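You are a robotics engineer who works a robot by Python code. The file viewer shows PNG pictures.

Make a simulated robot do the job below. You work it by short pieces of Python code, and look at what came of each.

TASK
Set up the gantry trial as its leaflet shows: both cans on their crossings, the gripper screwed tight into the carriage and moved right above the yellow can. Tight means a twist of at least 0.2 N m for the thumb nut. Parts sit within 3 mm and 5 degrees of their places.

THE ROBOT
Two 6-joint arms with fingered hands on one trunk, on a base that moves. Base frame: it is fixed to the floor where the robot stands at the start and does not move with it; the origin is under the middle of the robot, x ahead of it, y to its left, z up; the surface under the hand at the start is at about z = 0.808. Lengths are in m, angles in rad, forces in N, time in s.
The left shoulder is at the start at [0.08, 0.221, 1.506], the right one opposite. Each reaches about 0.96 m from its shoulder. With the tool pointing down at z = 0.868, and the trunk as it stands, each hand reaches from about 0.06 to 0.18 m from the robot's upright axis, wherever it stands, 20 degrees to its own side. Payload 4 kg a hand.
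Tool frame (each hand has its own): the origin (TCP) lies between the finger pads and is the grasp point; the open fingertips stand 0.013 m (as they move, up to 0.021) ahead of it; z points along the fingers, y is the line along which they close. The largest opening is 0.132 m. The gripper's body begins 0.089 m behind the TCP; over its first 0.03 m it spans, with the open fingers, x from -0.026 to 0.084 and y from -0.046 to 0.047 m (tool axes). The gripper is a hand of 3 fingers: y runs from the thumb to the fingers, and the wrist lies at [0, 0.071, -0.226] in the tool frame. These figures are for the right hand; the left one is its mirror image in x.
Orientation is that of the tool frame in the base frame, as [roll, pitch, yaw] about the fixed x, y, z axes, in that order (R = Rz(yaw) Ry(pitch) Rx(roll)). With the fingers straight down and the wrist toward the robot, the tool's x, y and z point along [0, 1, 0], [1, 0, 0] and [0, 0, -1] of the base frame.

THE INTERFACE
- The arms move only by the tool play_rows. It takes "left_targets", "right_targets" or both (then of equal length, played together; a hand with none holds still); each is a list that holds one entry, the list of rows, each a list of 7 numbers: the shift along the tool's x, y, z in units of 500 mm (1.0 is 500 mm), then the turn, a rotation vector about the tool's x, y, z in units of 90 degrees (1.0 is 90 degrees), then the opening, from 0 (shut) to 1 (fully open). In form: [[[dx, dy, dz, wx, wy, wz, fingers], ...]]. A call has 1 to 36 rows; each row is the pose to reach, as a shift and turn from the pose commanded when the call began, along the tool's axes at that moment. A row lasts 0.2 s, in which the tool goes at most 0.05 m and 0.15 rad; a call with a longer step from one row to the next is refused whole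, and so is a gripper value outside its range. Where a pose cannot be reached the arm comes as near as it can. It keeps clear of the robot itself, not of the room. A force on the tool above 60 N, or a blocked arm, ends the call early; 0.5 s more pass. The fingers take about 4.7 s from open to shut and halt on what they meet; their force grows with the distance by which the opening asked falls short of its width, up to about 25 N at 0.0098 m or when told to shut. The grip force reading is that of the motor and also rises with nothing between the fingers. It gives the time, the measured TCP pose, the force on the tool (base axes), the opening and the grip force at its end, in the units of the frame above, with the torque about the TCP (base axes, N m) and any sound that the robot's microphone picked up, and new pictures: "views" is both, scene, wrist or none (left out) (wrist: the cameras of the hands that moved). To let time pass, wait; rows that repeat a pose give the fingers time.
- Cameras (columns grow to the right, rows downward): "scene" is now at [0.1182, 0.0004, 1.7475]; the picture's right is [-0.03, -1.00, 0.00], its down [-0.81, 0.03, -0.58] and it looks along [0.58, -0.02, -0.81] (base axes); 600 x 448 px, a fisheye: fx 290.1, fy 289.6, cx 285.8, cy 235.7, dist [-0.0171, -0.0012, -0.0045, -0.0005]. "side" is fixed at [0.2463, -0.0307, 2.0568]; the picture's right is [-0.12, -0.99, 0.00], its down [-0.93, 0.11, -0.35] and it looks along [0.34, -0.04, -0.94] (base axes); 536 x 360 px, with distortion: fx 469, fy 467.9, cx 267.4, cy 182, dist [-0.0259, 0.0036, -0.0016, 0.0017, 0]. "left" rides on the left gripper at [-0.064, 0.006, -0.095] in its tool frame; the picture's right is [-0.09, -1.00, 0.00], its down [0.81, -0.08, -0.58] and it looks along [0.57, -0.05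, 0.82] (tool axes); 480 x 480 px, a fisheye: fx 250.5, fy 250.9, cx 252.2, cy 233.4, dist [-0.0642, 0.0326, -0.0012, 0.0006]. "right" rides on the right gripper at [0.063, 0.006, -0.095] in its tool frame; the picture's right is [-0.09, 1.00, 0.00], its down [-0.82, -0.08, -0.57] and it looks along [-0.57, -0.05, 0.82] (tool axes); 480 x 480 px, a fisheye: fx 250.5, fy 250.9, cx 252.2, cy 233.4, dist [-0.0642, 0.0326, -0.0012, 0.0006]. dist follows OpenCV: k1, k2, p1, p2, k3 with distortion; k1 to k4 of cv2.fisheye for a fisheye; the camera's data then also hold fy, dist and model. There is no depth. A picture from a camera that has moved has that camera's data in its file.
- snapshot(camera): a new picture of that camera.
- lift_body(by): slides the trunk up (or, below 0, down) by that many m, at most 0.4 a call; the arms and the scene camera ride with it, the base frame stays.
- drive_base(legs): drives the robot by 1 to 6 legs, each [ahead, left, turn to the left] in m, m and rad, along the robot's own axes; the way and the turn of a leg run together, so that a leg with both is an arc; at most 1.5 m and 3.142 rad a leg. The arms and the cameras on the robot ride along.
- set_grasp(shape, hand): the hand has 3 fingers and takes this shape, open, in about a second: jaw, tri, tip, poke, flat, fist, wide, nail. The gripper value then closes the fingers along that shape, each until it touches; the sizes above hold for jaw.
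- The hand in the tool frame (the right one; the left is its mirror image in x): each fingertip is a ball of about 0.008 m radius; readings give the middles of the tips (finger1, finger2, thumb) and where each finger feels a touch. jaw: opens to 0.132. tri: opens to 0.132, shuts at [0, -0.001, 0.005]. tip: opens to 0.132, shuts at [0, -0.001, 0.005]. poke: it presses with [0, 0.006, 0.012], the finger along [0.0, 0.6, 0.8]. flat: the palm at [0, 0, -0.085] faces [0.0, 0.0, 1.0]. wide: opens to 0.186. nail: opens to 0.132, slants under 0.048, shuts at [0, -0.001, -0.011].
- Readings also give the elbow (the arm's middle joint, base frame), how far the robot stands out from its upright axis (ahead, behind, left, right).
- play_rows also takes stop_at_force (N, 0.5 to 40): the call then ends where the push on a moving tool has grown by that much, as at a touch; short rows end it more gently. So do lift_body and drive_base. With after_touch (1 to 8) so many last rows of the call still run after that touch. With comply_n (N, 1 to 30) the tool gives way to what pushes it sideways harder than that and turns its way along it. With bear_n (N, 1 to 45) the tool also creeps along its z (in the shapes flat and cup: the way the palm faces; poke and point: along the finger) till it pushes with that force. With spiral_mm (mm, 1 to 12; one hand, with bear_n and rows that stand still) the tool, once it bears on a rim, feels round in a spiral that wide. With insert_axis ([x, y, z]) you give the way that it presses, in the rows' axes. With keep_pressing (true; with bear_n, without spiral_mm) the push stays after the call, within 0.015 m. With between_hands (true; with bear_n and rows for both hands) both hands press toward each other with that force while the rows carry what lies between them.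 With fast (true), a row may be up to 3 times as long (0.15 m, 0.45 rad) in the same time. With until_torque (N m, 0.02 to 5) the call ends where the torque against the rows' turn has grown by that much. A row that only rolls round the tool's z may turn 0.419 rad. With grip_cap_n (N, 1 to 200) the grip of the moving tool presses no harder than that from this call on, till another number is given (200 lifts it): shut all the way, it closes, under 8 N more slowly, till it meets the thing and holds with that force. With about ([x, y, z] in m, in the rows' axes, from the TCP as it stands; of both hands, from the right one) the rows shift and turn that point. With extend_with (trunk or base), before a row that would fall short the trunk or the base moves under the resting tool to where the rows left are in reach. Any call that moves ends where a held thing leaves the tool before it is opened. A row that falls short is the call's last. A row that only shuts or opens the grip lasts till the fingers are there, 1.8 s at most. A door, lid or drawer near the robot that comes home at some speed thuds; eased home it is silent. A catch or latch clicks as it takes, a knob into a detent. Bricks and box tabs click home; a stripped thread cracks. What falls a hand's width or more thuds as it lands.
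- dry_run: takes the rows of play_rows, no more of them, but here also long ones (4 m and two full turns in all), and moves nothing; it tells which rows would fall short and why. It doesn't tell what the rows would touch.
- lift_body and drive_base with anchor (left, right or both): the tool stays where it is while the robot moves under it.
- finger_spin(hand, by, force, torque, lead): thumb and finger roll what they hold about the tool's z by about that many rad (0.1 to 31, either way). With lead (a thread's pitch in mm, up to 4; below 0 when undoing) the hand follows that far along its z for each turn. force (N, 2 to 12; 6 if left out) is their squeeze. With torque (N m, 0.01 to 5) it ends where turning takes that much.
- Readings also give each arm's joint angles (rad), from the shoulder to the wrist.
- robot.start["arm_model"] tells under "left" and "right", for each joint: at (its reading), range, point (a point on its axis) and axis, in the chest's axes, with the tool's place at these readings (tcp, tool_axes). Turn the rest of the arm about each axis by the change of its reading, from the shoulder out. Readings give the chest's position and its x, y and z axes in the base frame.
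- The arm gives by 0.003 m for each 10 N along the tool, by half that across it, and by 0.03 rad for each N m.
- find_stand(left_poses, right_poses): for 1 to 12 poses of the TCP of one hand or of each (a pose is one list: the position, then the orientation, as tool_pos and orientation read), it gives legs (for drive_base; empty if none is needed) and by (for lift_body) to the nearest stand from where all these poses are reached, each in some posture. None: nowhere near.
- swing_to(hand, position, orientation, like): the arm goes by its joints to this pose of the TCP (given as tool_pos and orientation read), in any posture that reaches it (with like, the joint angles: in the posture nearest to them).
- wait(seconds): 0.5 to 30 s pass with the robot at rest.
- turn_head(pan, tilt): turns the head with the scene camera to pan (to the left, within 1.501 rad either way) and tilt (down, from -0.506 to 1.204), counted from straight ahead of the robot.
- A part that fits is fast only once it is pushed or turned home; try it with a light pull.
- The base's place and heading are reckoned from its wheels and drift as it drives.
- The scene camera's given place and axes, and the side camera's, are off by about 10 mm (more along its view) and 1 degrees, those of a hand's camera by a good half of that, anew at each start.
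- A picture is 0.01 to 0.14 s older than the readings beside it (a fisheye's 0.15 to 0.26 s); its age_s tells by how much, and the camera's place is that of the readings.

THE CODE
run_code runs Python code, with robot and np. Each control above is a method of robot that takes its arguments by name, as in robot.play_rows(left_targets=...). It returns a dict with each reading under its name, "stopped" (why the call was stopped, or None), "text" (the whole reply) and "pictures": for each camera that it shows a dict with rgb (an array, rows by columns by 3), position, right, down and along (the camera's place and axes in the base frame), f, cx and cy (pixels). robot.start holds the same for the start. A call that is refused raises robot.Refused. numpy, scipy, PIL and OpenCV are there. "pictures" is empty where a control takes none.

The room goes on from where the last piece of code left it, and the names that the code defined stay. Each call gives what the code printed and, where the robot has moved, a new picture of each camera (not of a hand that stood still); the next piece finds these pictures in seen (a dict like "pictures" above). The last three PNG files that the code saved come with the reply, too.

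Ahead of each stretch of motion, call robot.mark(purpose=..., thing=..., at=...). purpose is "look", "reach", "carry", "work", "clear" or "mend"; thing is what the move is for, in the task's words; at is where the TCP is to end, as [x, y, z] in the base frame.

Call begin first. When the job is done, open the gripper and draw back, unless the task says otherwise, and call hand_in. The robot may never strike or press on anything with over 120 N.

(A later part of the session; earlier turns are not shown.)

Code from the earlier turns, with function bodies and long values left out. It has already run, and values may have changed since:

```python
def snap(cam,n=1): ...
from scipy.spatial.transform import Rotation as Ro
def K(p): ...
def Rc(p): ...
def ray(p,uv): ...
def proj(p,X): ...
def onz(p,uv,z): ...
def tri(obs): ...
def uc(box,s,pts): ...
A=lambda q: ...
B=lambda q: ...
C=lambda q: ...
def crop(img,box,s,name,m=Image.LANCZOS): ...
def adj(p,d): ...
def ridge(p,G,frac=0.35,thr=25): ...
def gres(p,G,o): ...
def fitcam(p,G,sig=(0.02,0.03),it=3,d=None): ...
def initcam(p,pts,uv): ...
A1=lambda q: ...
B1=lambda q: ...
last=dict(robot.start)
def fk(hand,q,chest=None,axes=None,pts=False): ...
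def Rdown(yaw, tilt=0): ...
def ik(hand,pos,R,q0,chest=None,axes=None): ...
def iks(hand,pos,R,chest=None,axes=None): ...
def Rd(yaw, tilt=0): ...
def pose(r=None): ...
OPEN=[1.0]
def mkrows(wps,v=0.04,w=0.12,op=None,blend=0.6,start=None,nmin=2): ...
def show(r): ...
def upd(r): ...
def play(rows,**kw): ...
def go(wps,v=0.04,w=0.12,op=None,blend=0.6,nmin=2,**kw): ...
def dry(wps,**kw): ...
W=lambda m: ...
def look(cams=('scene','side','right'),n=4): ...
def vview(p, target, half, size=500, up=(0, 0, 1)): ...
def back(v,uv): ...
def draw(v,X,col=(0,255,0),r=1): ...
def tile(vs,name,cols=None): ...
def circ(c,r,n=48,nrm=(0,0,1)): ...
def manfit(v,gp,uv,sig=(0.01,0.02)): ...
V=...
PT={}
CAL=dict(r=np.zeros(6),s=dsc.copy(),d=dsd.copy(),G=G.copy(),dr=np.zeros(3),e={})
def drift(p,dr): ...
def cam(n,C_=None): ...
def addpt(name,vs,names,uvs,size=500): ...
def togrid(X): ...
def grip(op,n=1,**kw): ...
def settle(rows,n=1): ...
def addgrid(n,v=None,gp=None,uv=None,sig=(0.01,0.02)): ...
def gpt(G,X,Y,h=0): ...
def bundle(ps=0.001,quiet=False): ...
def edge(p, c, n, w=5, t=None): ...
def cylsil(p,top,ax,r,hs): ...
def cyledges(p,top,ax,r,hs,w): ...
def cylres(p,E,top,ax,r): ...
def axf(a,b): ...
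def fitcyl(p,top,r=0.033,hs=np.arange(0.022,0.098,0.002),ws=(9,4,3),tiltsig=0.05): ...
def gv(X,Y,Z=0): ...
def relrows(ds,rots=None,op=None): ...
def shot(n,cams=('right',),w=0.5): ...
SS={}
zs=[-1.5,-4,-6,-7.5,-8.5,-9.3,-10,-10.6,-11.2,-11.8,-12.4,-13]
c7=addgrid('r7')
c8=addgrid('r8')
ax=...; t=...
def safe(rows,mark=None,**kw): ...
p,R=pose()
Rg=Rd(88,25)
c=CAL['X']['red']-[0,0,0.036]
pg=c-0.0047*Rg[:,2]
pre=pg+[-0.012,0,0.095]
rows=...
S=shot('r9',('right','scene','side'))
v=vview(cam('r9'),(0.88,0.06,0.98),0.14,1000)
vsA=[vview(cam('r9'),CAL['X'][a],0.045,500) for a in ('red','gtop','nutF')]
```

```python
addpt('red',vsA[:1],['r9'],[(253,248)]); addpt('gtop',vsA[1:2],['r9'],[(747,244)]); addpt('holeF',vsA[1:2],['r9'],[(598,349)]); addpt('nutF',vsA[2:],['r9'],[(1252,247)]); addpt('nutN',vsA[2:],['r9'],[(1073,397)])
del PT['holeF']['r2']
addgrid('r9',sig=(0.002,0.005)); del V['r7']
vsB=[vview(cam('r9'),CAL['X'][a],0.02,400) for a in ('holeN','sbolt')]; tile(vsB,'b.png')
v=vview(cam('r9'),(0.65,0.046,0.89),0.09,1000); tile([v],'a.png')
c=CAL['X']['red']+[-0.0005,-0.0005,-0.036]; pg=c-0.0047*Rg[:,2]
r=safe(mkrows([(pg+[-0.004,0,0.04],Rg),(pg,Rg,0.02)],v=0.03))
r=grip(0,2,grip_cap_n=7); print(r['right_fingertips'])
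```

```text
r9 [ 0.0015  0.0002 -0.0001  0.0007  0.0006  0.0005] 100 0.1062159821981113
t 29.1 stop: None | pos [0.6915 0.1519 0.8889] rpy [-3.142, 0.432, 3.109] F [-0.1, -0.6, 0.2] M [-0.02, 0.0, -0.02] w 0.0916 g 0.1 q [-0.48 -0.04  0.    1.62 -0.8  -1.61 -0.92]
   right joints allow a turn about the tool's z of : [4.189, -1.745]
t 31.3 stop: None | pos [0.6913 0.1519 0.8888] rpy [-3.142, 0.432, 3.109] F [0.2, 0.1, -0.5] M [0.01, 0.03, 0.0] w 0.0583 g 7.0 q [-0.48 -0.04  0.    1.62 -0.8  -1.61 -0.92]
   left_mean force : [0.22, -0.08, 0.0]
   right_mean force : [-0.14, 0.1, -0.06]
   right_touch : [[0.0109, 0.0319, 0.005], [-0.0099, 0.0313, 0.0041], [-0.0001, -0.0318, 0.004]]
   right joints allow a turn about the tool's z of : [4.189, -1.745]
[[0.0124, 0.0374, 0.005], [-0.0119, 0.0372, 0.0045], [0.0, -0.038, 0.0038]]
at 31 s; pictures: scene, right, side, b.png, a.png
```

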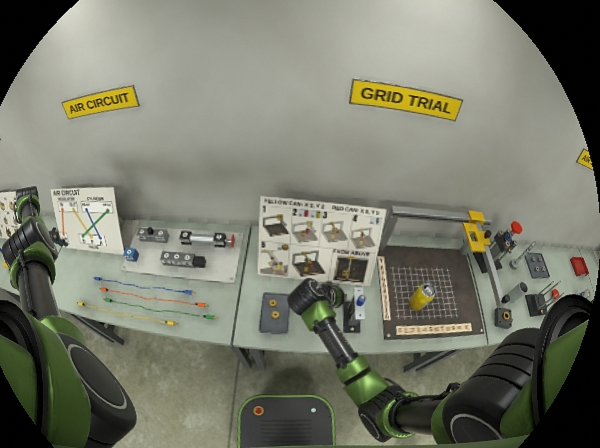

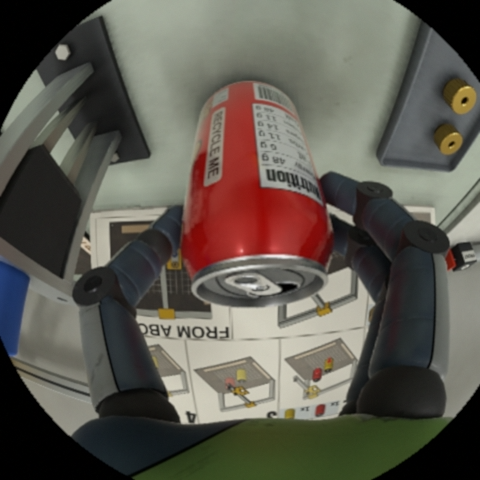

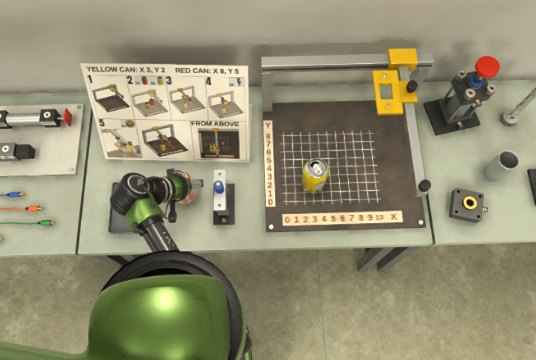

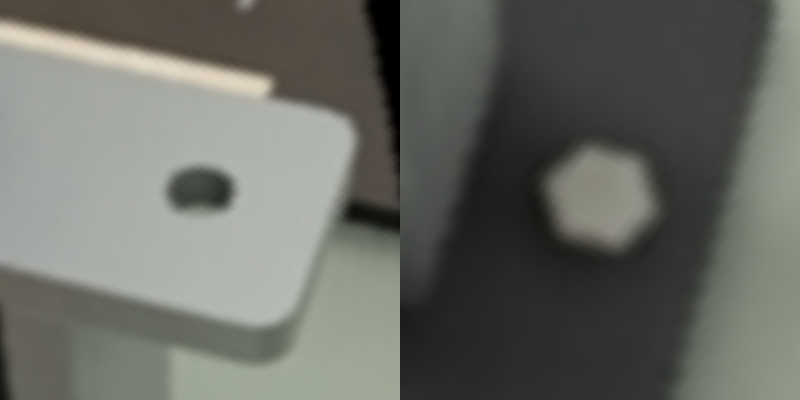

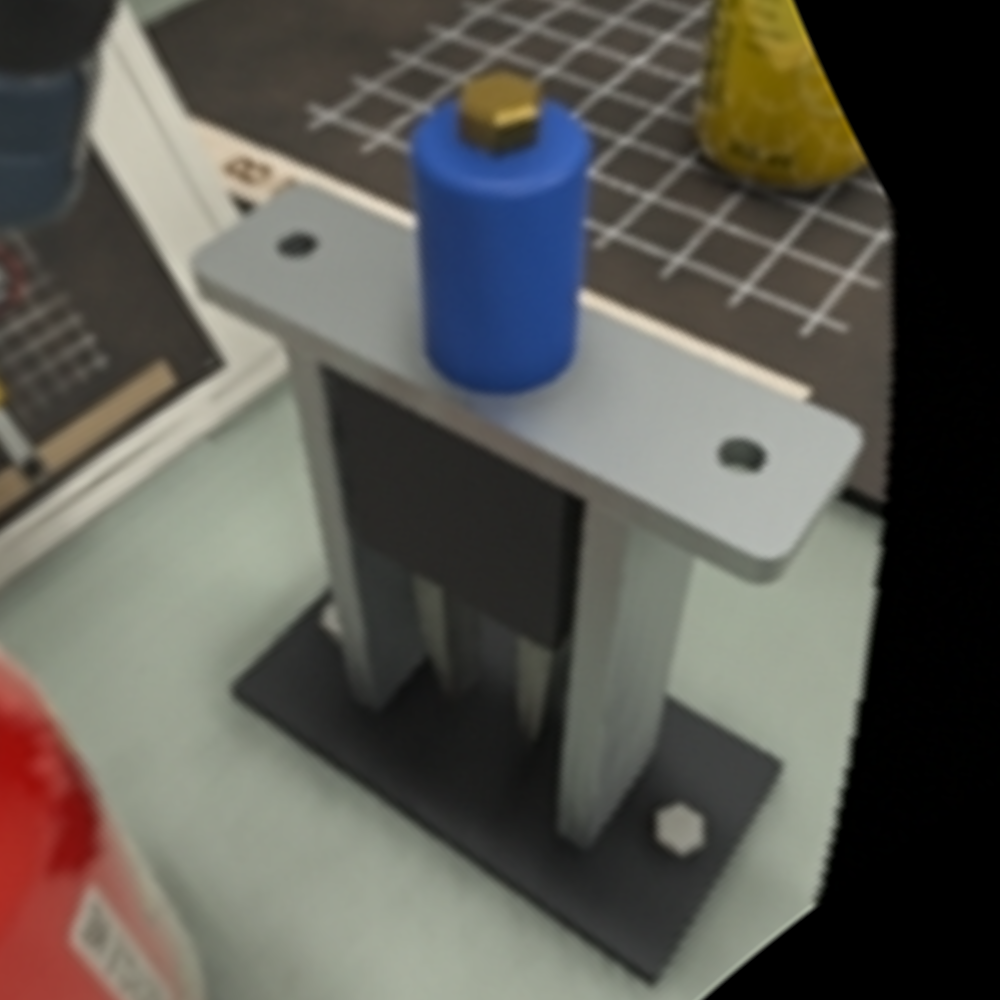

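```python
addpt('holeN',vsB[:1],['r9'],[(200,189)],400); addpt('sbolt',vsB[1:],['r9'],[(600,195)],400)
S=shot('r10',w=0)
bundle()
def handsph(w):
    s=[]
    for x in(-0.012,0.012):
        s+=[(x,w/2+0.008,0.005,0.009),(x,w/2+0.025,-0.012,0.011),(x,max(0.066,w/2+0.02),-0.034,0.014),(x,0.052,-0.065,0.014),(x,0.036,-0.095,0.015)]
    s+=[(0,-w/2-0.008,0.005,0.009),(0,-w/2-0.025,-0.012,0.011),(0,-max(0.066,w/2+0.02),-0.034,0.015),(0,-0.052,-0.065,0.015),(0,-0.036,-0.095,0.016)]
    s+=[(0,y,z,0.03) for y in(-0.018,0.018) for z in(-0.112,-0.125)]
    s+=[(0,0.071*a,-0.14-0.086*a,0.042+0.015*a) for a in np.linspace(0,1,5)]
    s+=[(0.067,0.006,-0.103,0.022),(0.045,0.006,-0.115,0.012)]
    return np.array(s)
def dbox(P,lo,hi): return np.linalg.norm(np.maximum(np.maximum(lo-P,P-hi),0),axis=1)
def dcyl(P,c,r,z0,z1): return np.hypot(np.maximum(np.linalg.norm(P[:,:2]-c,axis=1)-r,0),np.maximum(np.maximum(z0-P[:,2],P[:,2]-z1),0))
def obst(cx,cy,red=False):
    gs=togrid(CAL['X']['gtop']); a=np.array
    O={'plate':lambda P:dbox(P,a([cx-32,cy-61,231]),a([cx+32,cy+61,241])),'ycar':lambda P:dbox(P,a([cx+30,cy-26,198]),a([cx+78,cy+26,243])),'rail':lambda P:dbox(P,a([cx+40,-60,205]),a([cx+66,290,235])),
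       'beam':lambda P:dbox(P,a([-50,280,200]),a([360,330,250])),'yel':lambda P:dcyl(P,[76.5,50.3],33,0,122),'stand':lambda P:np.minimum(dbox(P,gs+[-15,-55,-200],gs+[15,55,-42]),dcyl(P,gs[:2],12,0,gs[2])),'knob':lambda P:dcyl(P,[cx+53,cy],12,240,271)}
    if red: O['red']=lambda P:dcyl(P,[203.2,127],33,0,122)
    return O
def clear(rows,O,w,extra=None):
    p0,R0=pose(); s=handsph(w); s=s if extra is None else np.vstack([s,extra]); res={k:(1e9,0,0) for k in O}
    for i,r in enumerate(rows):
        p=p0+R0@np.array(r[:3])*0.5; R=R0@Ro.from_rotvec(np.array(r[3:6])*np.pi/2).as_matrix()
        Pg=np.array([togrid(x) for x in p+s[:,:3]@R.T])
        for k,f in O.items():
            d=f(Pg)-s[:,3]*1000
            if d.min()<res[k][0]: res[k]=(round(d.min()),i,int(d.argmin()))
    print(res)
for a in('pFL','pNL','pNR','knob','gtop','holeN','holeF'): print(a,togrid(CAL['X'][a]))
p,R=pose(); R2=Rd(75,25); tg=gpt(CAL['G'],8,5); pt=np.r_[tg[:2]-0.0047*R2[:2,2],0.895+0.012]
canS=np.array([[*(R.T@[0,0,h]+[0,0,0.0047]),0.034] for h in(0.02,0,-0.02,-0.04,-0.06,-0.07)])
gw=lambda X,Y,z:np.r_[(CAL['G'][:3]+gv(X,Y))[:2],z]
rows=mkrows([(p+[0,0,0.04],R,0.02),((0.69,0.145,1.05),Rd(90,25)),((0.70,0.08,1.085),Rd(90,25)),((0.71,-0.05,1.08),Rd(86,25)),(gw(85,125,1.0),Rd(80,25)),(gw(165,125,0.935),R2),(pt,R2,0.02)],v=0.038)
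clear(rows,obst(249,199),0.06,canS); clear(rows[-1:],obst(249,199),0.095); print(len(rows),robot.dry_run(right_targets=[rows])['text'])
```

```text
r [-1.99  2.46  0.5  -8.9   5.93  2.6 ]
G [ 635.36 -128.62  808.34  -87.58   25.39]
dr [ 0.61 -2.84 -1.47]
sig r [0.0012 0.0024 0.0021 0.0012 0.0019 0.0016] G [1.2367 1.2271 2.9171 2.1984 0.0196]
r0 [ 0.1 -0.1  0.1 -0.6 -1.3 -0.3]; r1 [-0.2  0.2 -1.1  0.6  1.2  0.2]; r2 [ 0.8  2.5  1.   3.3 -0.   1.4]; s1 [ 0.   0.1  0.1 -0.1 -0.  -0.2]; s2 [-0.6 -0.5 -1.   2.4 -1.2 -0.7]; d1 [-0.  0.  0. -0. -0. -0.]; r4 [0.2 0.3 0.1 0.5 0.6 0. ]; r6 [-0.5  0.4 -0.6 -0.5 -0.   0.3]; r8 [-0.3 -0.3  0.2  0.4  0.4 -0.2]; r9 [ 0.3 -0.4  0.1 -0.8  0.5  0.1]; r10 [ 0.  0.  0.  0. -0.  0.]; 
holeN [0.6089 0.0488 0.9264] {'r1': 0.5, 'r2': 0.2, 'd1': 0.2, 'r4': 0.4, 'r9': 0.2}
holeF [0.6922 0.0419 0.9269] {'r1': 0.5, 'd1': 0.3, 'r9': 0.1}
sbolt [0.6028 0.0495 0.8101] {'r1': 0.4, 'r2': 0.2, 'd1': 0.3, 'r4': 0.1, 'r9': 0.1}
gtop [0.6499 0.0458 0.9691] {'r1': 0.2, 'r2': 0.5, 'd1': 0.2, 'r4': 0.3, 'r9': 0.3}
red [0.6934 0.1524 0.9203] {'r1': 0.5, 'r2': 0.2, 'd1': 0.1, 'r9': 0.2}
yel [0.5916 0.182  0.9193] {'r2': 0.0, 'd1': 0.0}
nutF [0.7036 0.3192 0.8228] {'s2': 0.1, 'r2': 0.1, 'd1': 0.1, 'r9': 0.1}
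nutN [0.6597 0.3101 0.8232] {'s2': 0.1, 'r2': 0.1, 'd1': 0.2, 'r9': 0.0}
pFL [ 0.8757 -0.3702  1.048 ] {'s1': 0.3, 's2': 0.3, 'd1': 0.2}
pNL [ 0.755  -0.3572  1.0489] {'s1': 0.6, 's2': 0.4, 'd1': 0.1}
pNR [ 0.7506 -0.4201  1.0482] {'s1': 0.3, 's2': 0.1, 'd1': 0.2}
knob [ 0.8064 -0.4469  1.0787] {'s1': 0.3, 's2': 0.3, 'd1': 0.2, 'r1': 0.2}
pFL [219.6188 260.5581 239.6116]
pNL [217.1994 139.2007 240.5641]
pNR [280.2743 140.2692 239.8215]
knob [302.1086 198.2312 270.3612]
gtop [-174.9982   -0.8153  160.7716]
holeN [-174.4483  -41.9023  118.0756]
holeF [-174.8828   41.6988  118.546 ]
{'plate': (34, 22, 19), 'ycar': (82, 20, 12), 'rail': (45, 22, 14), 'beam': (120, 17, 26), 'yel': (4, 15, 31), 'stand': (13, 0, 12), 'knob': (116, 22, 15)}
{'plate': (34, 0, 19), 'ycar': (83, 0, 13), 'rail': (45, 0, 14), 'beam': (147, 0, 2), 'yel': (36, 0, 7), 'stand': (260, 0, 23), 'knob': (116, 0, 15)}
23 every row is in reach
right fingertips at the last pose, as now bent (base frame): [[0.744, -0.303, 0.898], [0.764, -0.309, 0.908], [0.734, -0.379, 0.904]]
at 31 s; pictures: scene, side
```

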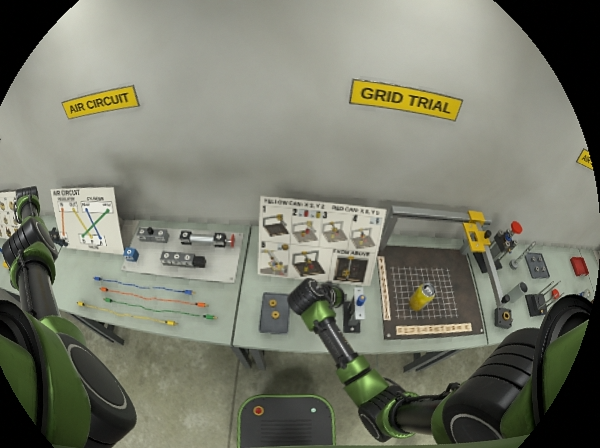

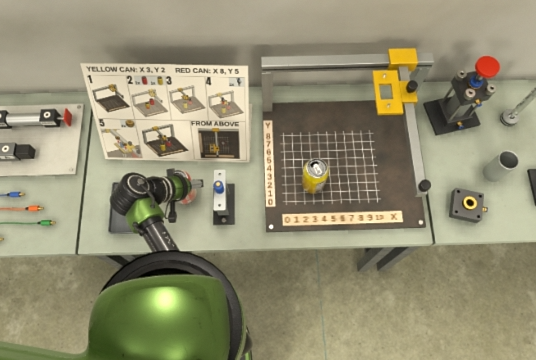

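```python
rows=mkrows([(p+[0,0.002,0.04],R,0.02),((0.692,0.15,1.05),Rd(90,25)),((0.715,0.08,1.085),Rd(90,25)),((0.755,-0.06,1.075),Rd(86,25)),(gw(80,155,1.01),Rd(80,25)),(gw(155,143,0.94),R2),(pt,R2,0.02)],v=0.038)
clear(rows,obst(249,199),0.06,canS)
r=safe(rows,('carry','red can',pt-[0,0,0.012]))
S=shot('r11'); p,R=S['pose']; c=addgrid('r11')
t,ax,E=fitcyl(c,p+R@[0,0,0.0047]+[0,0,0.039],hs=np.arange(0.022,0.108,0.001)); print(togrid(t),ax,togrid(t-ax*0.04),togrid(t-ax*0.122))
v=vview(c,p,0.11,1100); draw(v,gpt(CAL['G'],*np.mgrid[0:11,0:9].reshape(2,-1)),r=2); draw(v,c['position']+ray(c,E),(0,0,255),1); draw(v,circ(t,0.027,nrm=ax)); draw(v,circ(t-ax*0.112,0.033,nrm=ax)); tile([v],'a.png')
```

```text
{'plate': (33, 20, 15), 'ycar': (75, 20, 12), 'rail': (45, 23, 14), 'beam': (93, 16, 27), 'yel': (34, 21, 7), 'stand': (13, 0, 12), 'knob': (116, 19, 12)}
t 36.6 stop: None | pos [ 0.7416 -0.3415  0.9088] rpy [-3.14, 0.436, 2.88] F [0.6, -0.1, 0.4] M [0.0, -0.02, 0.0] w 0.0583 g 7.2 q [ 0.66  0.33  0.    1.22 -0.6  -0.96 -1.6 ]
   right_touch : [[0.011, 0.0329, 0.0051], [-0.0093, 0.0312, 0.0041], [0.0, -0.0306, 0.0036]]
   right joints allow a turn about the tool's z of : [5.061, -0.873]
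t 37.1 stop: None | pos [ 0.7415 -0.3414  0.9088] rpy [-3.138, 0.436, 2.879] F [-0.4, -1.0, 0.6] M [0.0, 0.0, -0.02] w 0.0583 g 6.9 q [ 0.66  0.32  0.    1.22 -0.61 -0.96 -1.6 ]
   left_mean force : [-0.18, -0.02, 0.49]
   right_mean force : [0.12, 0.48, -0.07]
   right_touch : [[0.0107, 0.0321, 0.0044], [-0.0093, 0.0314, 0.0035], [0.0001, -0.0301, 0.0043]]
r11 [ 0.0001 -0.0008 -0.0017 -0.0034 -0.0025 -0.0001] 163 0.19243258698798463
[202.6363 124.4216 135.2004] [-0.0272  0.0178  0.9995] [203.2488 125.5663  95.2215] [204.5045 127.9128  13.2647]
at 37 s; pictures: scene, right, side, a.png
```

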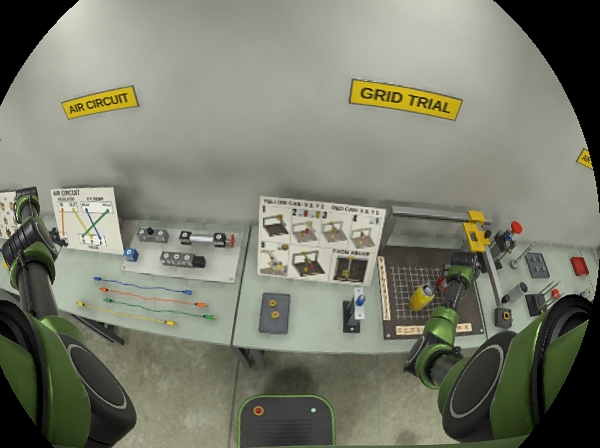

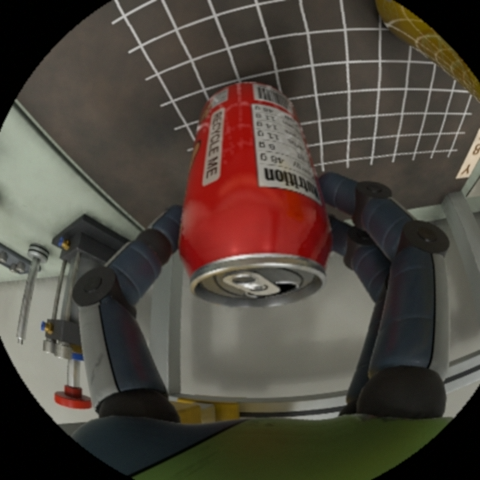

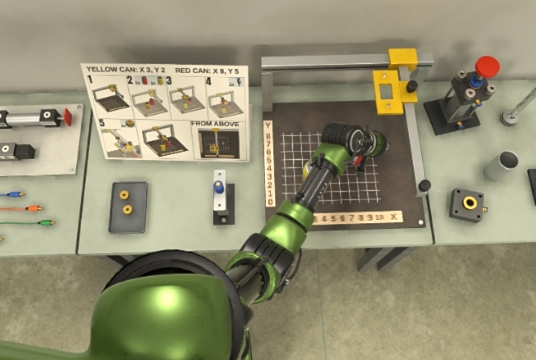

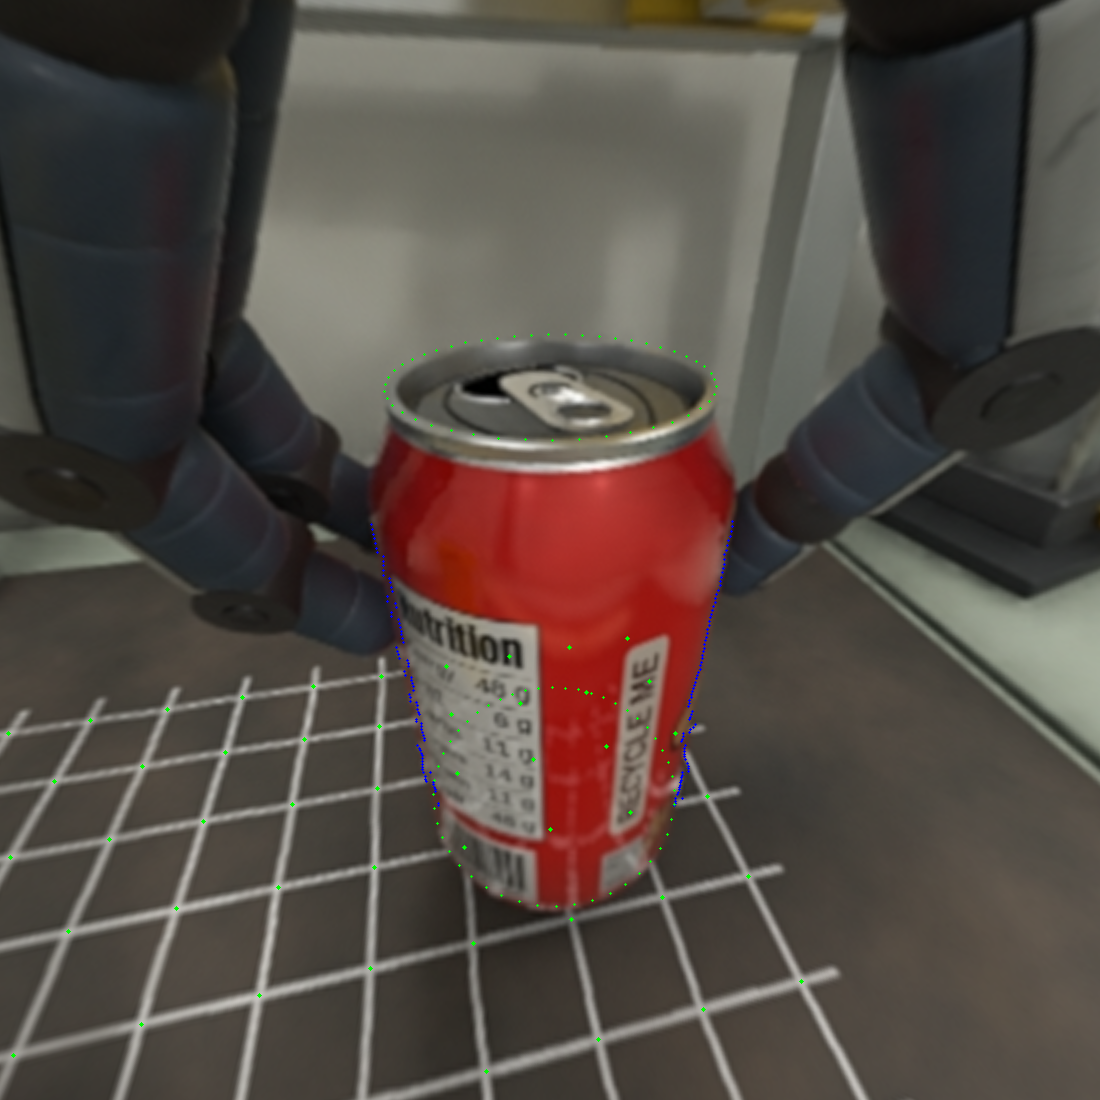

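```python
zs=[-2,-5,-7.5,-9.3,-10.5,-11.3,-12,-12.6,-13.2,-13.8,-14.4,-15,-15.6]
r=play(relrows([gv(-0.8*min(1,(i+1)/3),0.2*min(1,(i+1)/3),z) for i,z in enumerate(zs)]),stop_at_force=2)
S=shot('r12'); c=addgrid('r12'); p,R=S['pose']
t,ax,E=fitcyl(c,p+R@[0,0,0.0047]+[0,0,0.039],hs=np.arange(0.022,0.108,0.001)); print(togrid(t),ax,togrid(t-ax*0.04),togrid(t-ax*0.122))
```

```text
t 39.7 stop: stopped in row 11 (right hand): the force on the tool changed by as much as was asked; the commanded pose now lies on the row's line, as far along as the tool got | pos [ 0.7429 -0.3414  0.8964] rpy [-3.138, 0.436, 2.879] F [1.1, -0.3, 1.5] M [-0.02, 0.05, -0.01] w 0.0583 g 7.2 q [ 0.66  0.33  0.    1.17 -0.62 -0.93 -1.57]
   right_touch : [[0.0115, 0.0317, 0.0046], [-0.0092, 0.0311, 0.0046], [0.0001, -0.0312, 0.0028]]
   right joints allow a turn about the tool's z of : [5.061, -0.873]
   stopped in row 11 (right hand) : the force on the tool changed by as much as was asked; the commanded pose now lies on the row's line, as far along as the tool got
t 40.2 stop: None | pos [ 0.7428 -0.3413  0.8965] rpy [-3.138, 0.436, 2.879] F [0.4, 0.2, 1.9] M [0.01, 0.01, -0.04] w 0.0583 g 6.9 q [ 0.66  0.33  0.    1.17 -0.62 -0.93 -1.57]
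   left_mean force : [-0.05, -0.08, 0.1]
   right_mean force : [0.7, -0.46, 1.65]
   right_touch : [[0.0108, 0.032, 0.0045], [-0.0097, 0.0313, 0.0044], [-0.0005, -0.0313, 0.0037]]
r12 [ 0.0011 -0.0003  0.0001 -0.0041 -0.0011 -0.0004] 164 0.2022613856642073
[201.3527 123.9723 122.9004] [-0.0604  0.0429  0.9972] [202.8522 126.5308  83.0105] [205.9261 131.776    1.2362]
at 40 s; pictures: scene, right, side
```

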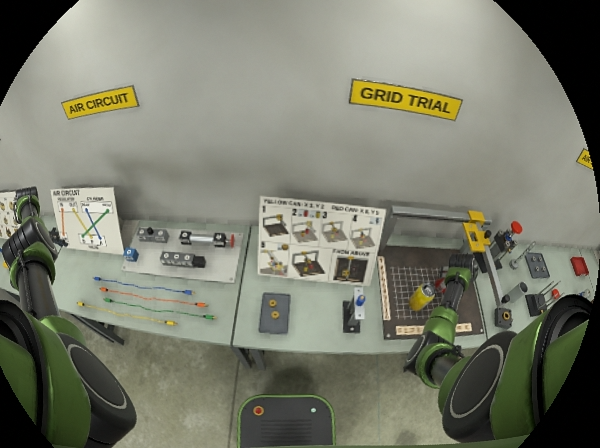

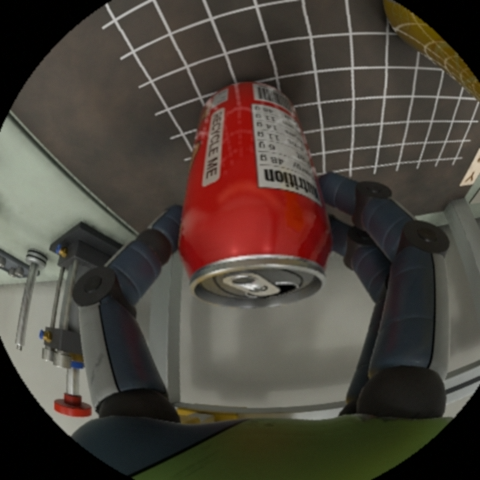

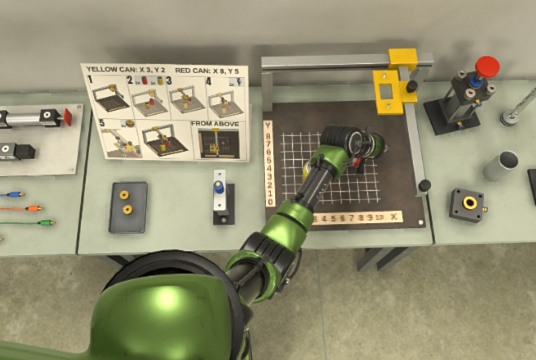

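```python
vs=[]
for n,XY in (('r12',(8,5)),('r8',(3,2))):
    c=addgrid(n); t=gpt(CAL['G'],*XY,0.1205); ax=axf(0,0)
    v=vview(c,t-[0,0,0.045],0.07,1000); draw(v,circ(t,0.027)); draw(v,circ(t-ax*0.111,0.033)); draw(v,[a for a,b in cylsil(c,t,ax,0.033,np.arange(0.02,0.11,0.003))]); vs.append(v['rgb'][:,170:840])
tile(vs,'a.png')
```

```text
r12 [ 0.0011 -0.0003  0.0001 -0.0041 -0.0011 -0.0004] 164 0.2022613856642073
r8 [-0.0001 -0.     -0.     -0.      0.0003 -0.0001] 207 0.21253895666594605
at 40 s; pictures: a.png
```

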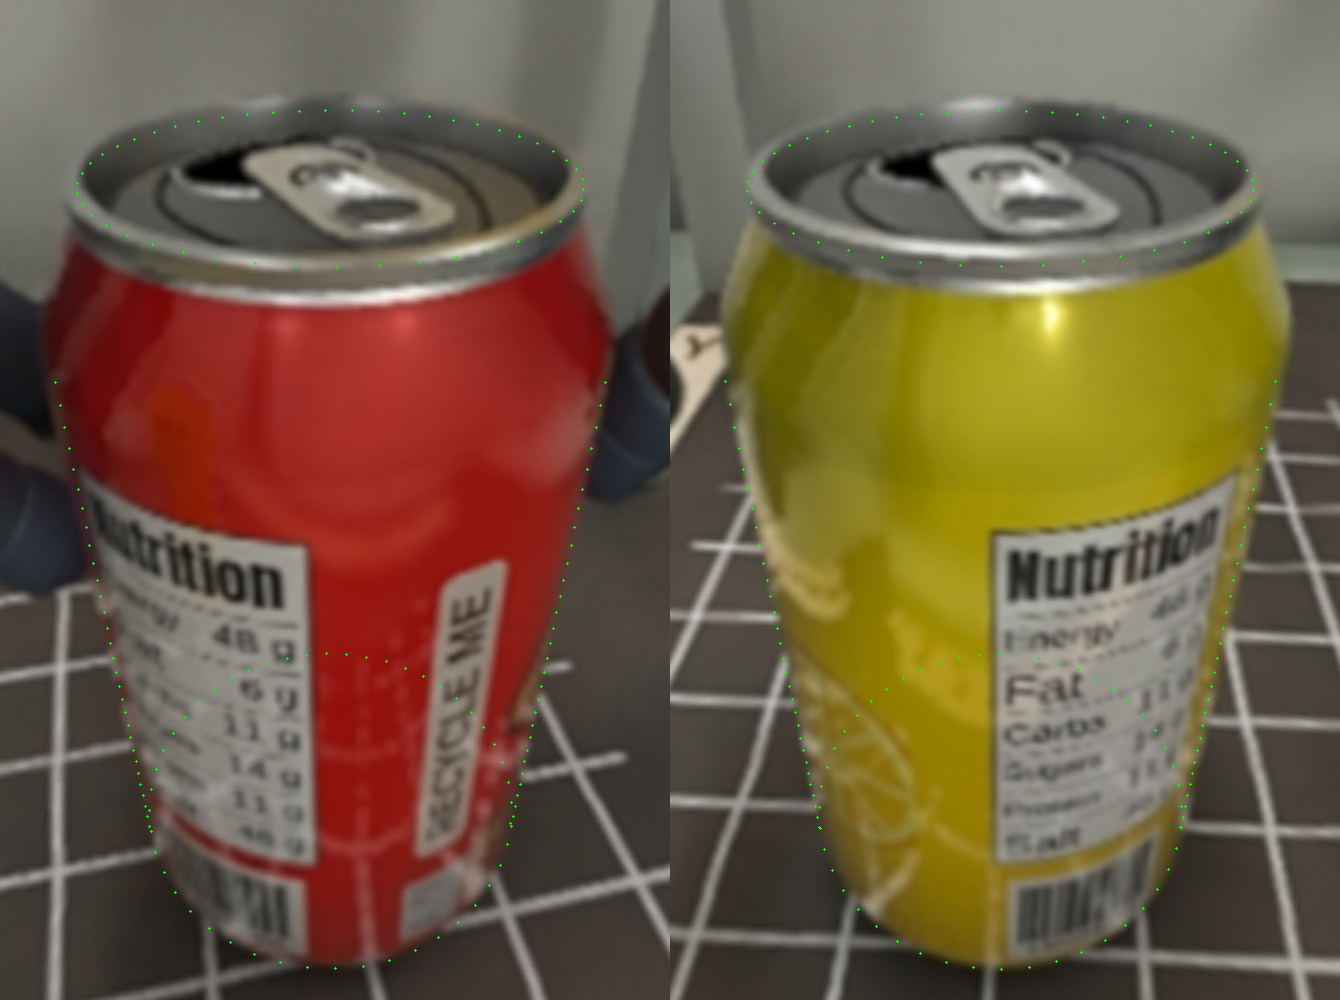

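```python
robot.mark(purpose='clear',thing='red can',at=pose()[0].tolist())
r=grip(W(0.092),1)
S=shot('r13'); c=addgrid('r13'); t=gpt(CAL['G'],8,5,0.1205); ax=axf(0,0)
v=vview(c,t-[0,0,0.045],0.07,1000); draw(v,circ(t,0.027)); draw(v,circ(t-ax*0.111,0.033)); draw(v,[a for a,b in cylsil(c,t,ax,0.033,np.arange(0.02,0.11,0.003))]); tile([v],'a.png')
t,ax,E=fitcyl(c,t,hs=np.arange(0.018,0.045,0.001),tiltsig=0.001); print(togrid(t))
p,R=pose(); Rk=Rd(85); kn=CAL['X']['knob']
rows=mkrows([(p-0.065*R[:,2],R,0.025),(gw(190,75,1.0),Rd(78,22)),(gw(195,80,1.10),Rd(82,12)),(gw(255,150,1.135),Rd(85,4)),(kn+[0,0,0.035],Rk,0.03)],v=0.04)
clear(rows,obst(249,199,True),0.092); print(len(rows),robot.dry_run(right_targets=[rows])['text'])
```

```text
t 41.6 stop: None | pos [ 0.7427 -0.3414  0.896 ] rpy [-3.138, 0.436, 2.879] F [-0.7, -0.2, 0.0] M [0.03, 0.01, -0.01] w 0.0916 g 0.0 q [ 0.66  0.33  0.    1.17 -0.62 -0.93 -1.57]
   left_mean force : [-0.03, 0.22, 0.04]
   right_mean force : [0.15, -0.14, 0.55]
   right joints allow a turn about the tool's z of : [5.061, -0.873]
t 42.1 stop: None | pos [ 0.7428 -0.3414  0.8961] rpy [-3.138, 0.436, 2.879] F [-0.3, 0.1, -0.4] M [0.01, 0.0, -0.01] w 0.0917 g 0.1 q [ 0.66  0.33  0.    1.17 -0.62 -0.93 -1.57]
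   left_mean force : [0.03, -0.07, 0.26]
   right_mean force : [0.0, -0.08, -0.23]
r13 [ 0.0012 -0.0002  0.0001 -0.0041 -0.0013 -0.0006] 164 0.2039467095961691
[202.7659 127.8336 120.5   ]
{'plate': (37, 0, 19), 'ycar': (55, 12, 10), 'rail': (16, 5, 11), 'beam': (77, 13, 0), 'yel': (31, 2, 6), 'stand': (256, 0, 23), 'knob': (38, 11, 10), 'red': (12, 0, 10)}
14 every row is in reach
right fingertips at the last pose, as now bent (base frame): [[0.798, -0.392, 1.108], [0.822, -0.394, 1.108], [0.801, -0.501, 1.109]]
at 42 s; pictures: scene, right, side, a.png
```

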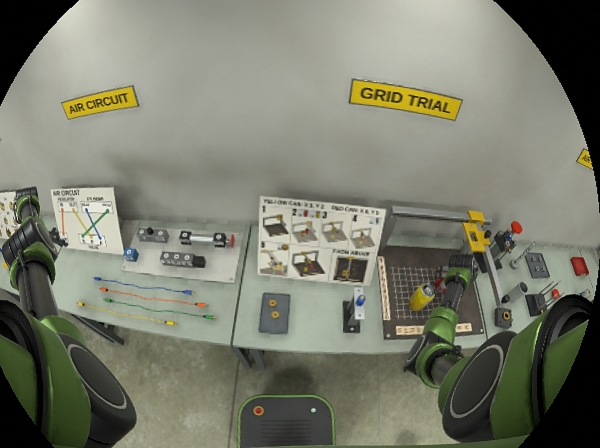

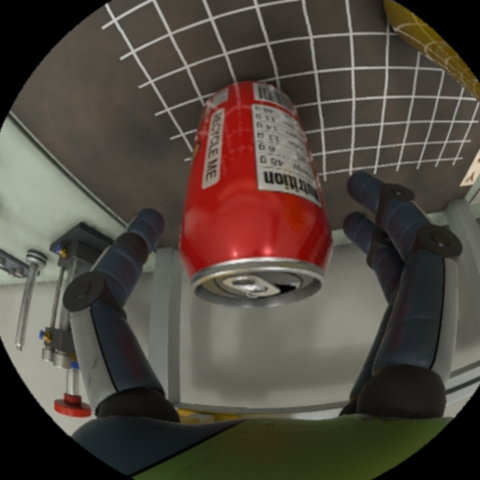

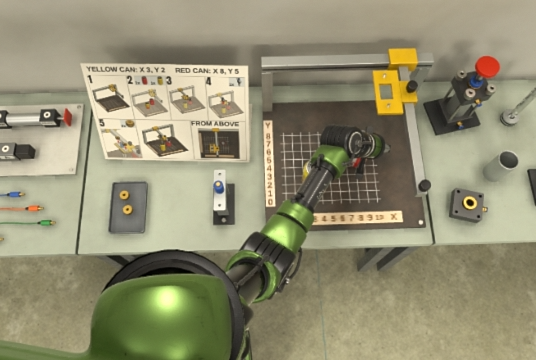

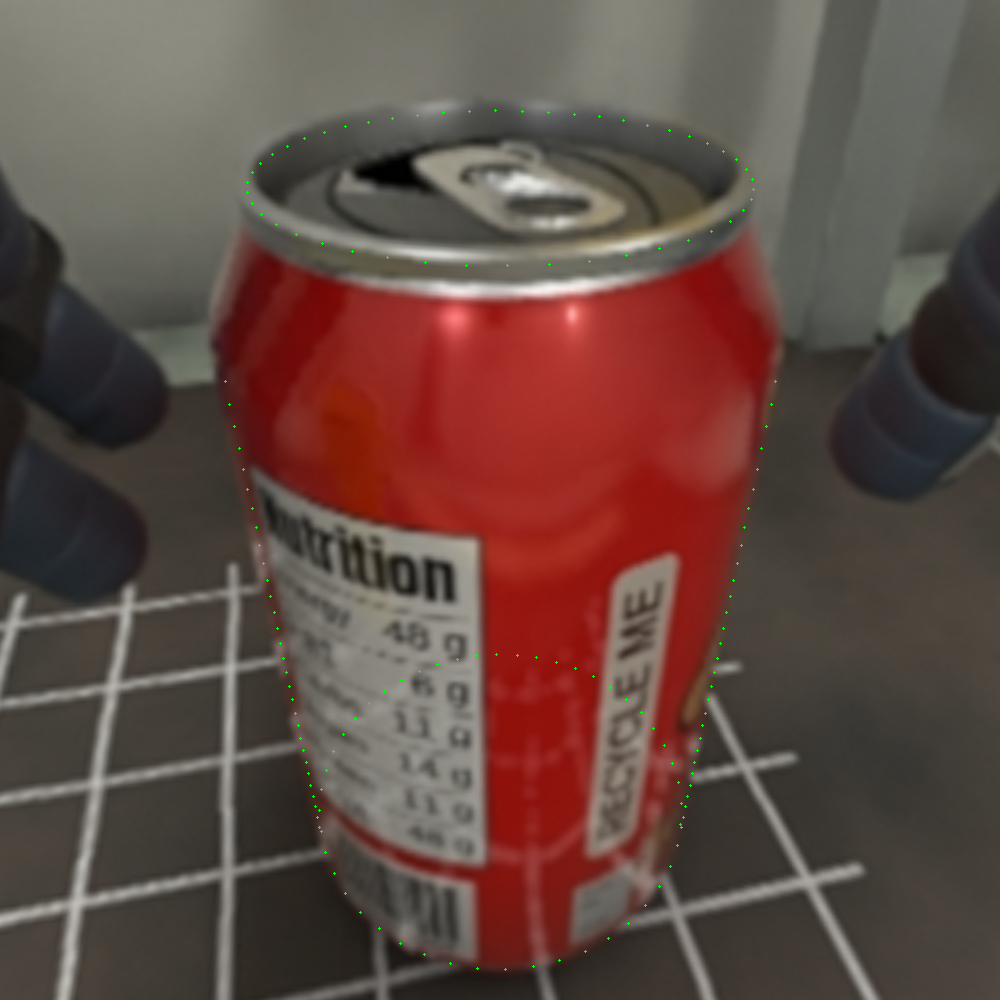

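```python
rows=mkrows([(p-0.068*R[:,2],R,0.025),(gw(172,80,1.0),Rd(78,22)),(gw(180,85,1.10),Rd(82,12)),(gw(250,150,1.135),Rd(85,4)),(kn+[0,0,0.035],Rk,0.03)],v=0.04)
for r_ in rows[5:]: r_[6]=W(0.045)
clear(rows,obst(249,199,True),0.092)
r=safe(rows,('reach','carriage',kn))
S=shot('r14',('right','scene','side')); c=cam('r14')
v14=vview(c,(0.80,-0.41,1.05),0.09,1200); draw(v14,[CAL['X'][a] for a in('pFL','pNL','pNR','knob')],r=2); draw(v14,circ(kn,0.011)); tile([v14],'a.png')
v=vview(c,gpt(CAL['G'],6,5),0.17,900,up=(1,0,0)); draw(v,gpt(CAL['G'],*np.mgrid[0:11,0:9].reshape(2,-1)),r=2); draw(v,circ(gpt(CAL['G'],8,5,0.1205),0.027)); draw(v,circ(gpt(CAL['G'],3,2,0.1205),0.027)); tile([v],'b.png')
```

```text
{'plate': (37, 0, 19), 'ycar': (55, 12, 10), 'rail': (24, 3, 12), 'beam': (77, 13, 0), 'yel': (31, 2, 6), 'stand': (256, 0, 23), 'knob': (37, 11, 10), 'red': (12, 0, 10)}
t 46.2 stop: None | pos [ 0.805  -0.4474  1.1142] rpy [3.142, 0.004, 3.061] F [0.2, -0.1, 0.1] M [0.03, 0.04, 0.03] w 0.0463 g 0.1 q [ 0.68  1.03  0.    0.63 -0.58 -1.27 -2.1 ]
   right joints allow a turn about the tool's z of : [0.175, -0.698]
t 46.7 stop: None | pos [ 0.8051 -0.4472  1.1142] rpy [3.142, 0.004, 3.061] F [0.4, 0.5, -0.7] M [0.0, -0.02, 0.02] w 0.0463 g 0.0 q [ 0.68  1.03  0.    0.63 -0.58 -1.27 -2.1 ]
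   left_mean force : [0.1, 0.26, 0.34]
   right_mean force : [0.12, -0.01, -0.01]
at 47 s; pictures: scene, right, side, a.png, b.png
```

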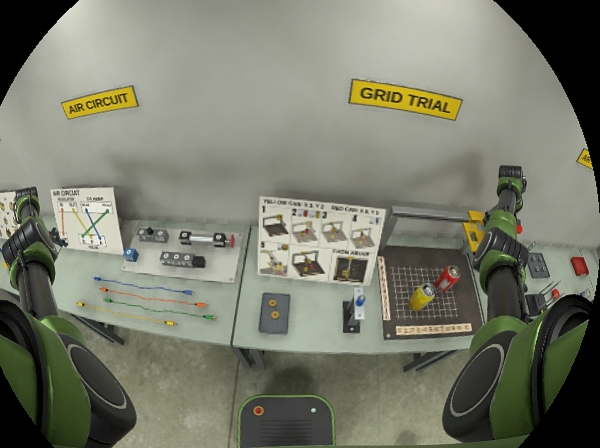

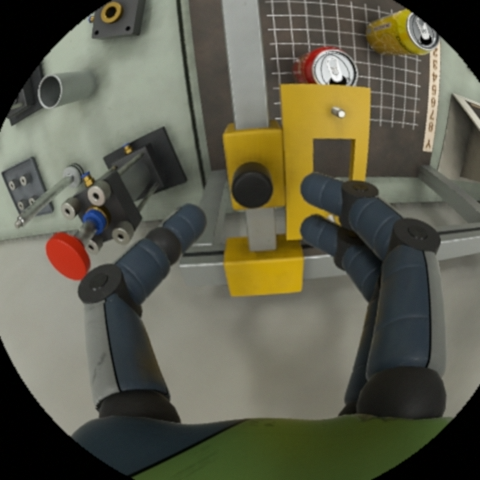

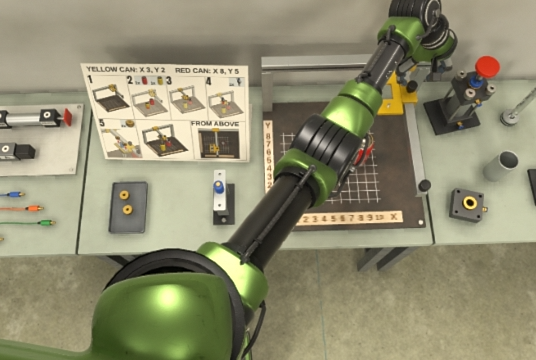

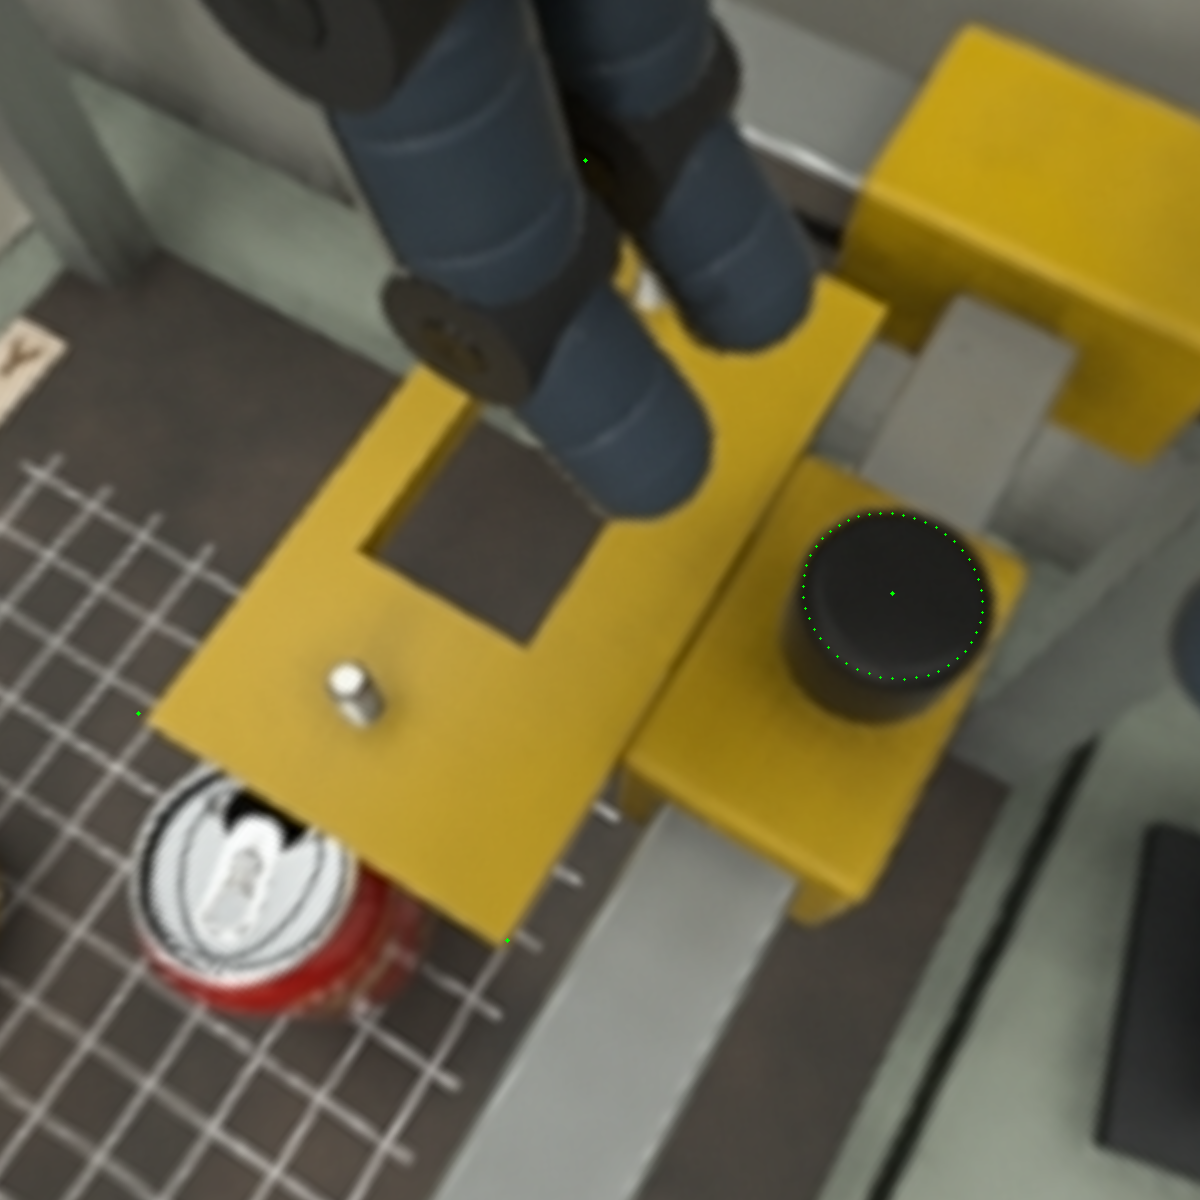

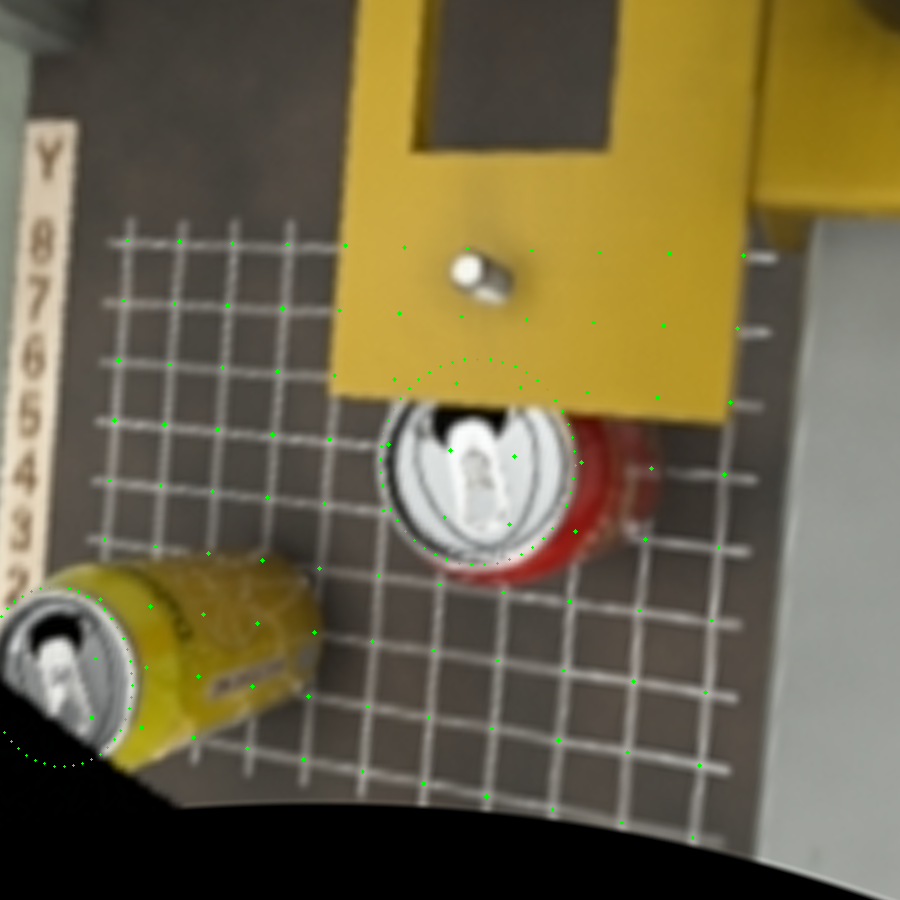

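```python
c=addgrid('r14',sig=(0.002,0.005))
addpt('pNL',[v14],['r14'],[(148,717)],1200); addpt('pNR',[v14],['r14'],[(502,945)],1200); addpt('knob',[v14],['r14'],[(898,594)],1200)
for n in('r11','r12','r10'): V.pop(n,None)
bundle(); kn=CAL['X']['knob']
pk=kn+[0,0,-0.005]-0.002*Rk[:,1]
r=safe(mkrows([(pk,Rk)],v=0.015))
r=grip(0,2,grip_cap_n=18); print(r['right_fingertips'])
S=shot('r15',w=0); addgrid('r15',sig=(0.002,0.005))
v15=vview(cam('r15'),(0.80,-0.41,1.05),0.09,1200); tile([v15],'a.png')
```

```text
r14 [ 0.0019  0.0013 -0.0025 -0.0025 -0.0045 -0.0019] 188 0.12369468145259456
r [-1.88  1.9  -0.01 -9.42  5.55  2.98]
G [ 634.54 -128.64  808.07  -87.73   25.39]
dr [-0.2  -3.56 -1.39]
sig r [0.0011 0.0017 0.0015 0.001  0.0015 0.0013] G [1.0419 1.1025 2.0231 1.6542 0.0186]
r0 [ 0.  -0.2  0.4 -0.1 -1.4 -0.6]; r1 [ 0.1  0.5 -0.4  0.8  1.8  0.1]; r2 [0.9 2.6 0.9 3.8 0.2 1.3]; s1 [ 0.   0.1  0.1 -0.  -0.1 -0.2]; s2 [-0.5 -0.5 -1.1  2.  -0.7 -0.7]; d1 [-0.   0.   0.  -0.  -0.1 -0. ]; r4 [0.3 0.2 0.2 0.7 0.7 0. ]; r6 [-0.7  0.3 -0.6  0.   0.1  0. ]; r8 [-0.5 -0.4  0.1  0.8  0.6 -0.5]; r9 [ 0.1 -0.4  0.1 -0.3  0.5  0. ]; r13 [ 0.5 -0.1  0.2 -1.9 -0.1 -0.1]; r14 [-0.1  0.4 -0.6 -0.3 -0.6  1.1]; 
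holeN [0.6081 0.0488 0.9261] {'r1': 0.5, 'r2': 0.2, 'd1': 0.2, 'r4': 0.4, 'r9': 0.2}
holeF [0.6915 0.0419 0.9266] {'r1': 0.5, 'd1': 0.4, 'r9': 0.1}
sbolt [0.6021 0.0496 0.8099] {'r1': 0.4, 'r2': 0.2, 'd1': 0.3, 'r4': 0.2, 'r9': 0.1}
gtop [0.6491 0.0457 0.9688] {'r1': 0.2, 'r2': 0.5, 'd1': 0.3, 'r4': 0.4, 'r9': 0.3}
red [0.6927 0.1524 0.92  ] {'r1': 0.5, 'r2': 0.2, 'd1': 0.1, 'r9': 0.2}
yel [0.591  0.1821 0.9188] {'r2': 0.0, 'd1': 0.0}
nutF [0.7031 0.3194 0.8224] {'s2': 0.1, 'r2': 0.1, 'd1': 0.1, 'r9': 0.1}
nutN [0.6592 0.3103 0.8228] {'s2': 0.1, 'r2': 0.0, 'd1': 0.1, 'r9': 0.0}
pFL [ 0.8751 -0.3704  1.0476] {'s1': 0.3, 's2': 0.3, 'd1': 0.2}
pNL [ 0.7549 -0.3578  1.0478] {'s1': 0.6, 's2': 0.3, 'd1': 0.2, 'r14': 0.0}
pNR [ 0.749  -0.4196  1.0491] {'s1': 0.3, 's2': 0.1, 'd1': 0.2, 'r14': 0.0}
knob [ 0.8066 -0.4477  1.0781] {'s1': 0.4, 's2': 0.4, 'd1': 0.2, 'r1': 0.3, 'r14': 0.1}
t 49.0 stop: None | pos [ 0.8073 -0.4499  1.0715] rpy [3.141, -0.002, 3.051] F [-0.1, -0.3, 0.4] M [0.01, -0.02, -0.03] w 0.0463 g 0.2 q [ 0.68  1.18  0.    0.2  -0.66 -1.06 -1.92]
   right joints allow a turn about the tool's z of : [0.0, 0.0]
t 51.6 stop: None | pos [ 0.8074 -0.4497  1.0711] rpy [3.139, -0.002, 3.051] F [0.1, 1.1, 0.1] M [0.05, 0.04, 0.0] w 0.0191 g 15.6 q [ 0.68  1.18  0.    0.2  -0.66 -1.06 -1.92]
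   left_mean force : [0.02, -0.11, 0.02]
   right_mean force : [-0.07, 0.23, 0.01]
   right_touch : [[0.0083, 0.0117, 0.0045], [-0.0079, 0.0116, 0.0049], [-0.0002, -0.0095, 0.0027]]
   right joints allow a turn about the tool's z of : [0.0, 0.0]
[[0.0118, 0.0163, 0.0046], [-0.012, 0.0157, 0.0059], [-0.0003, -0.0161, 0.0027]]
r15 [ 0.0004  0.0001 -0.0016 -0.0003 -0.0013 -0.0006] 156 0.13338998072373567
at 52 s; pictures: scene, right, side, a.png
```

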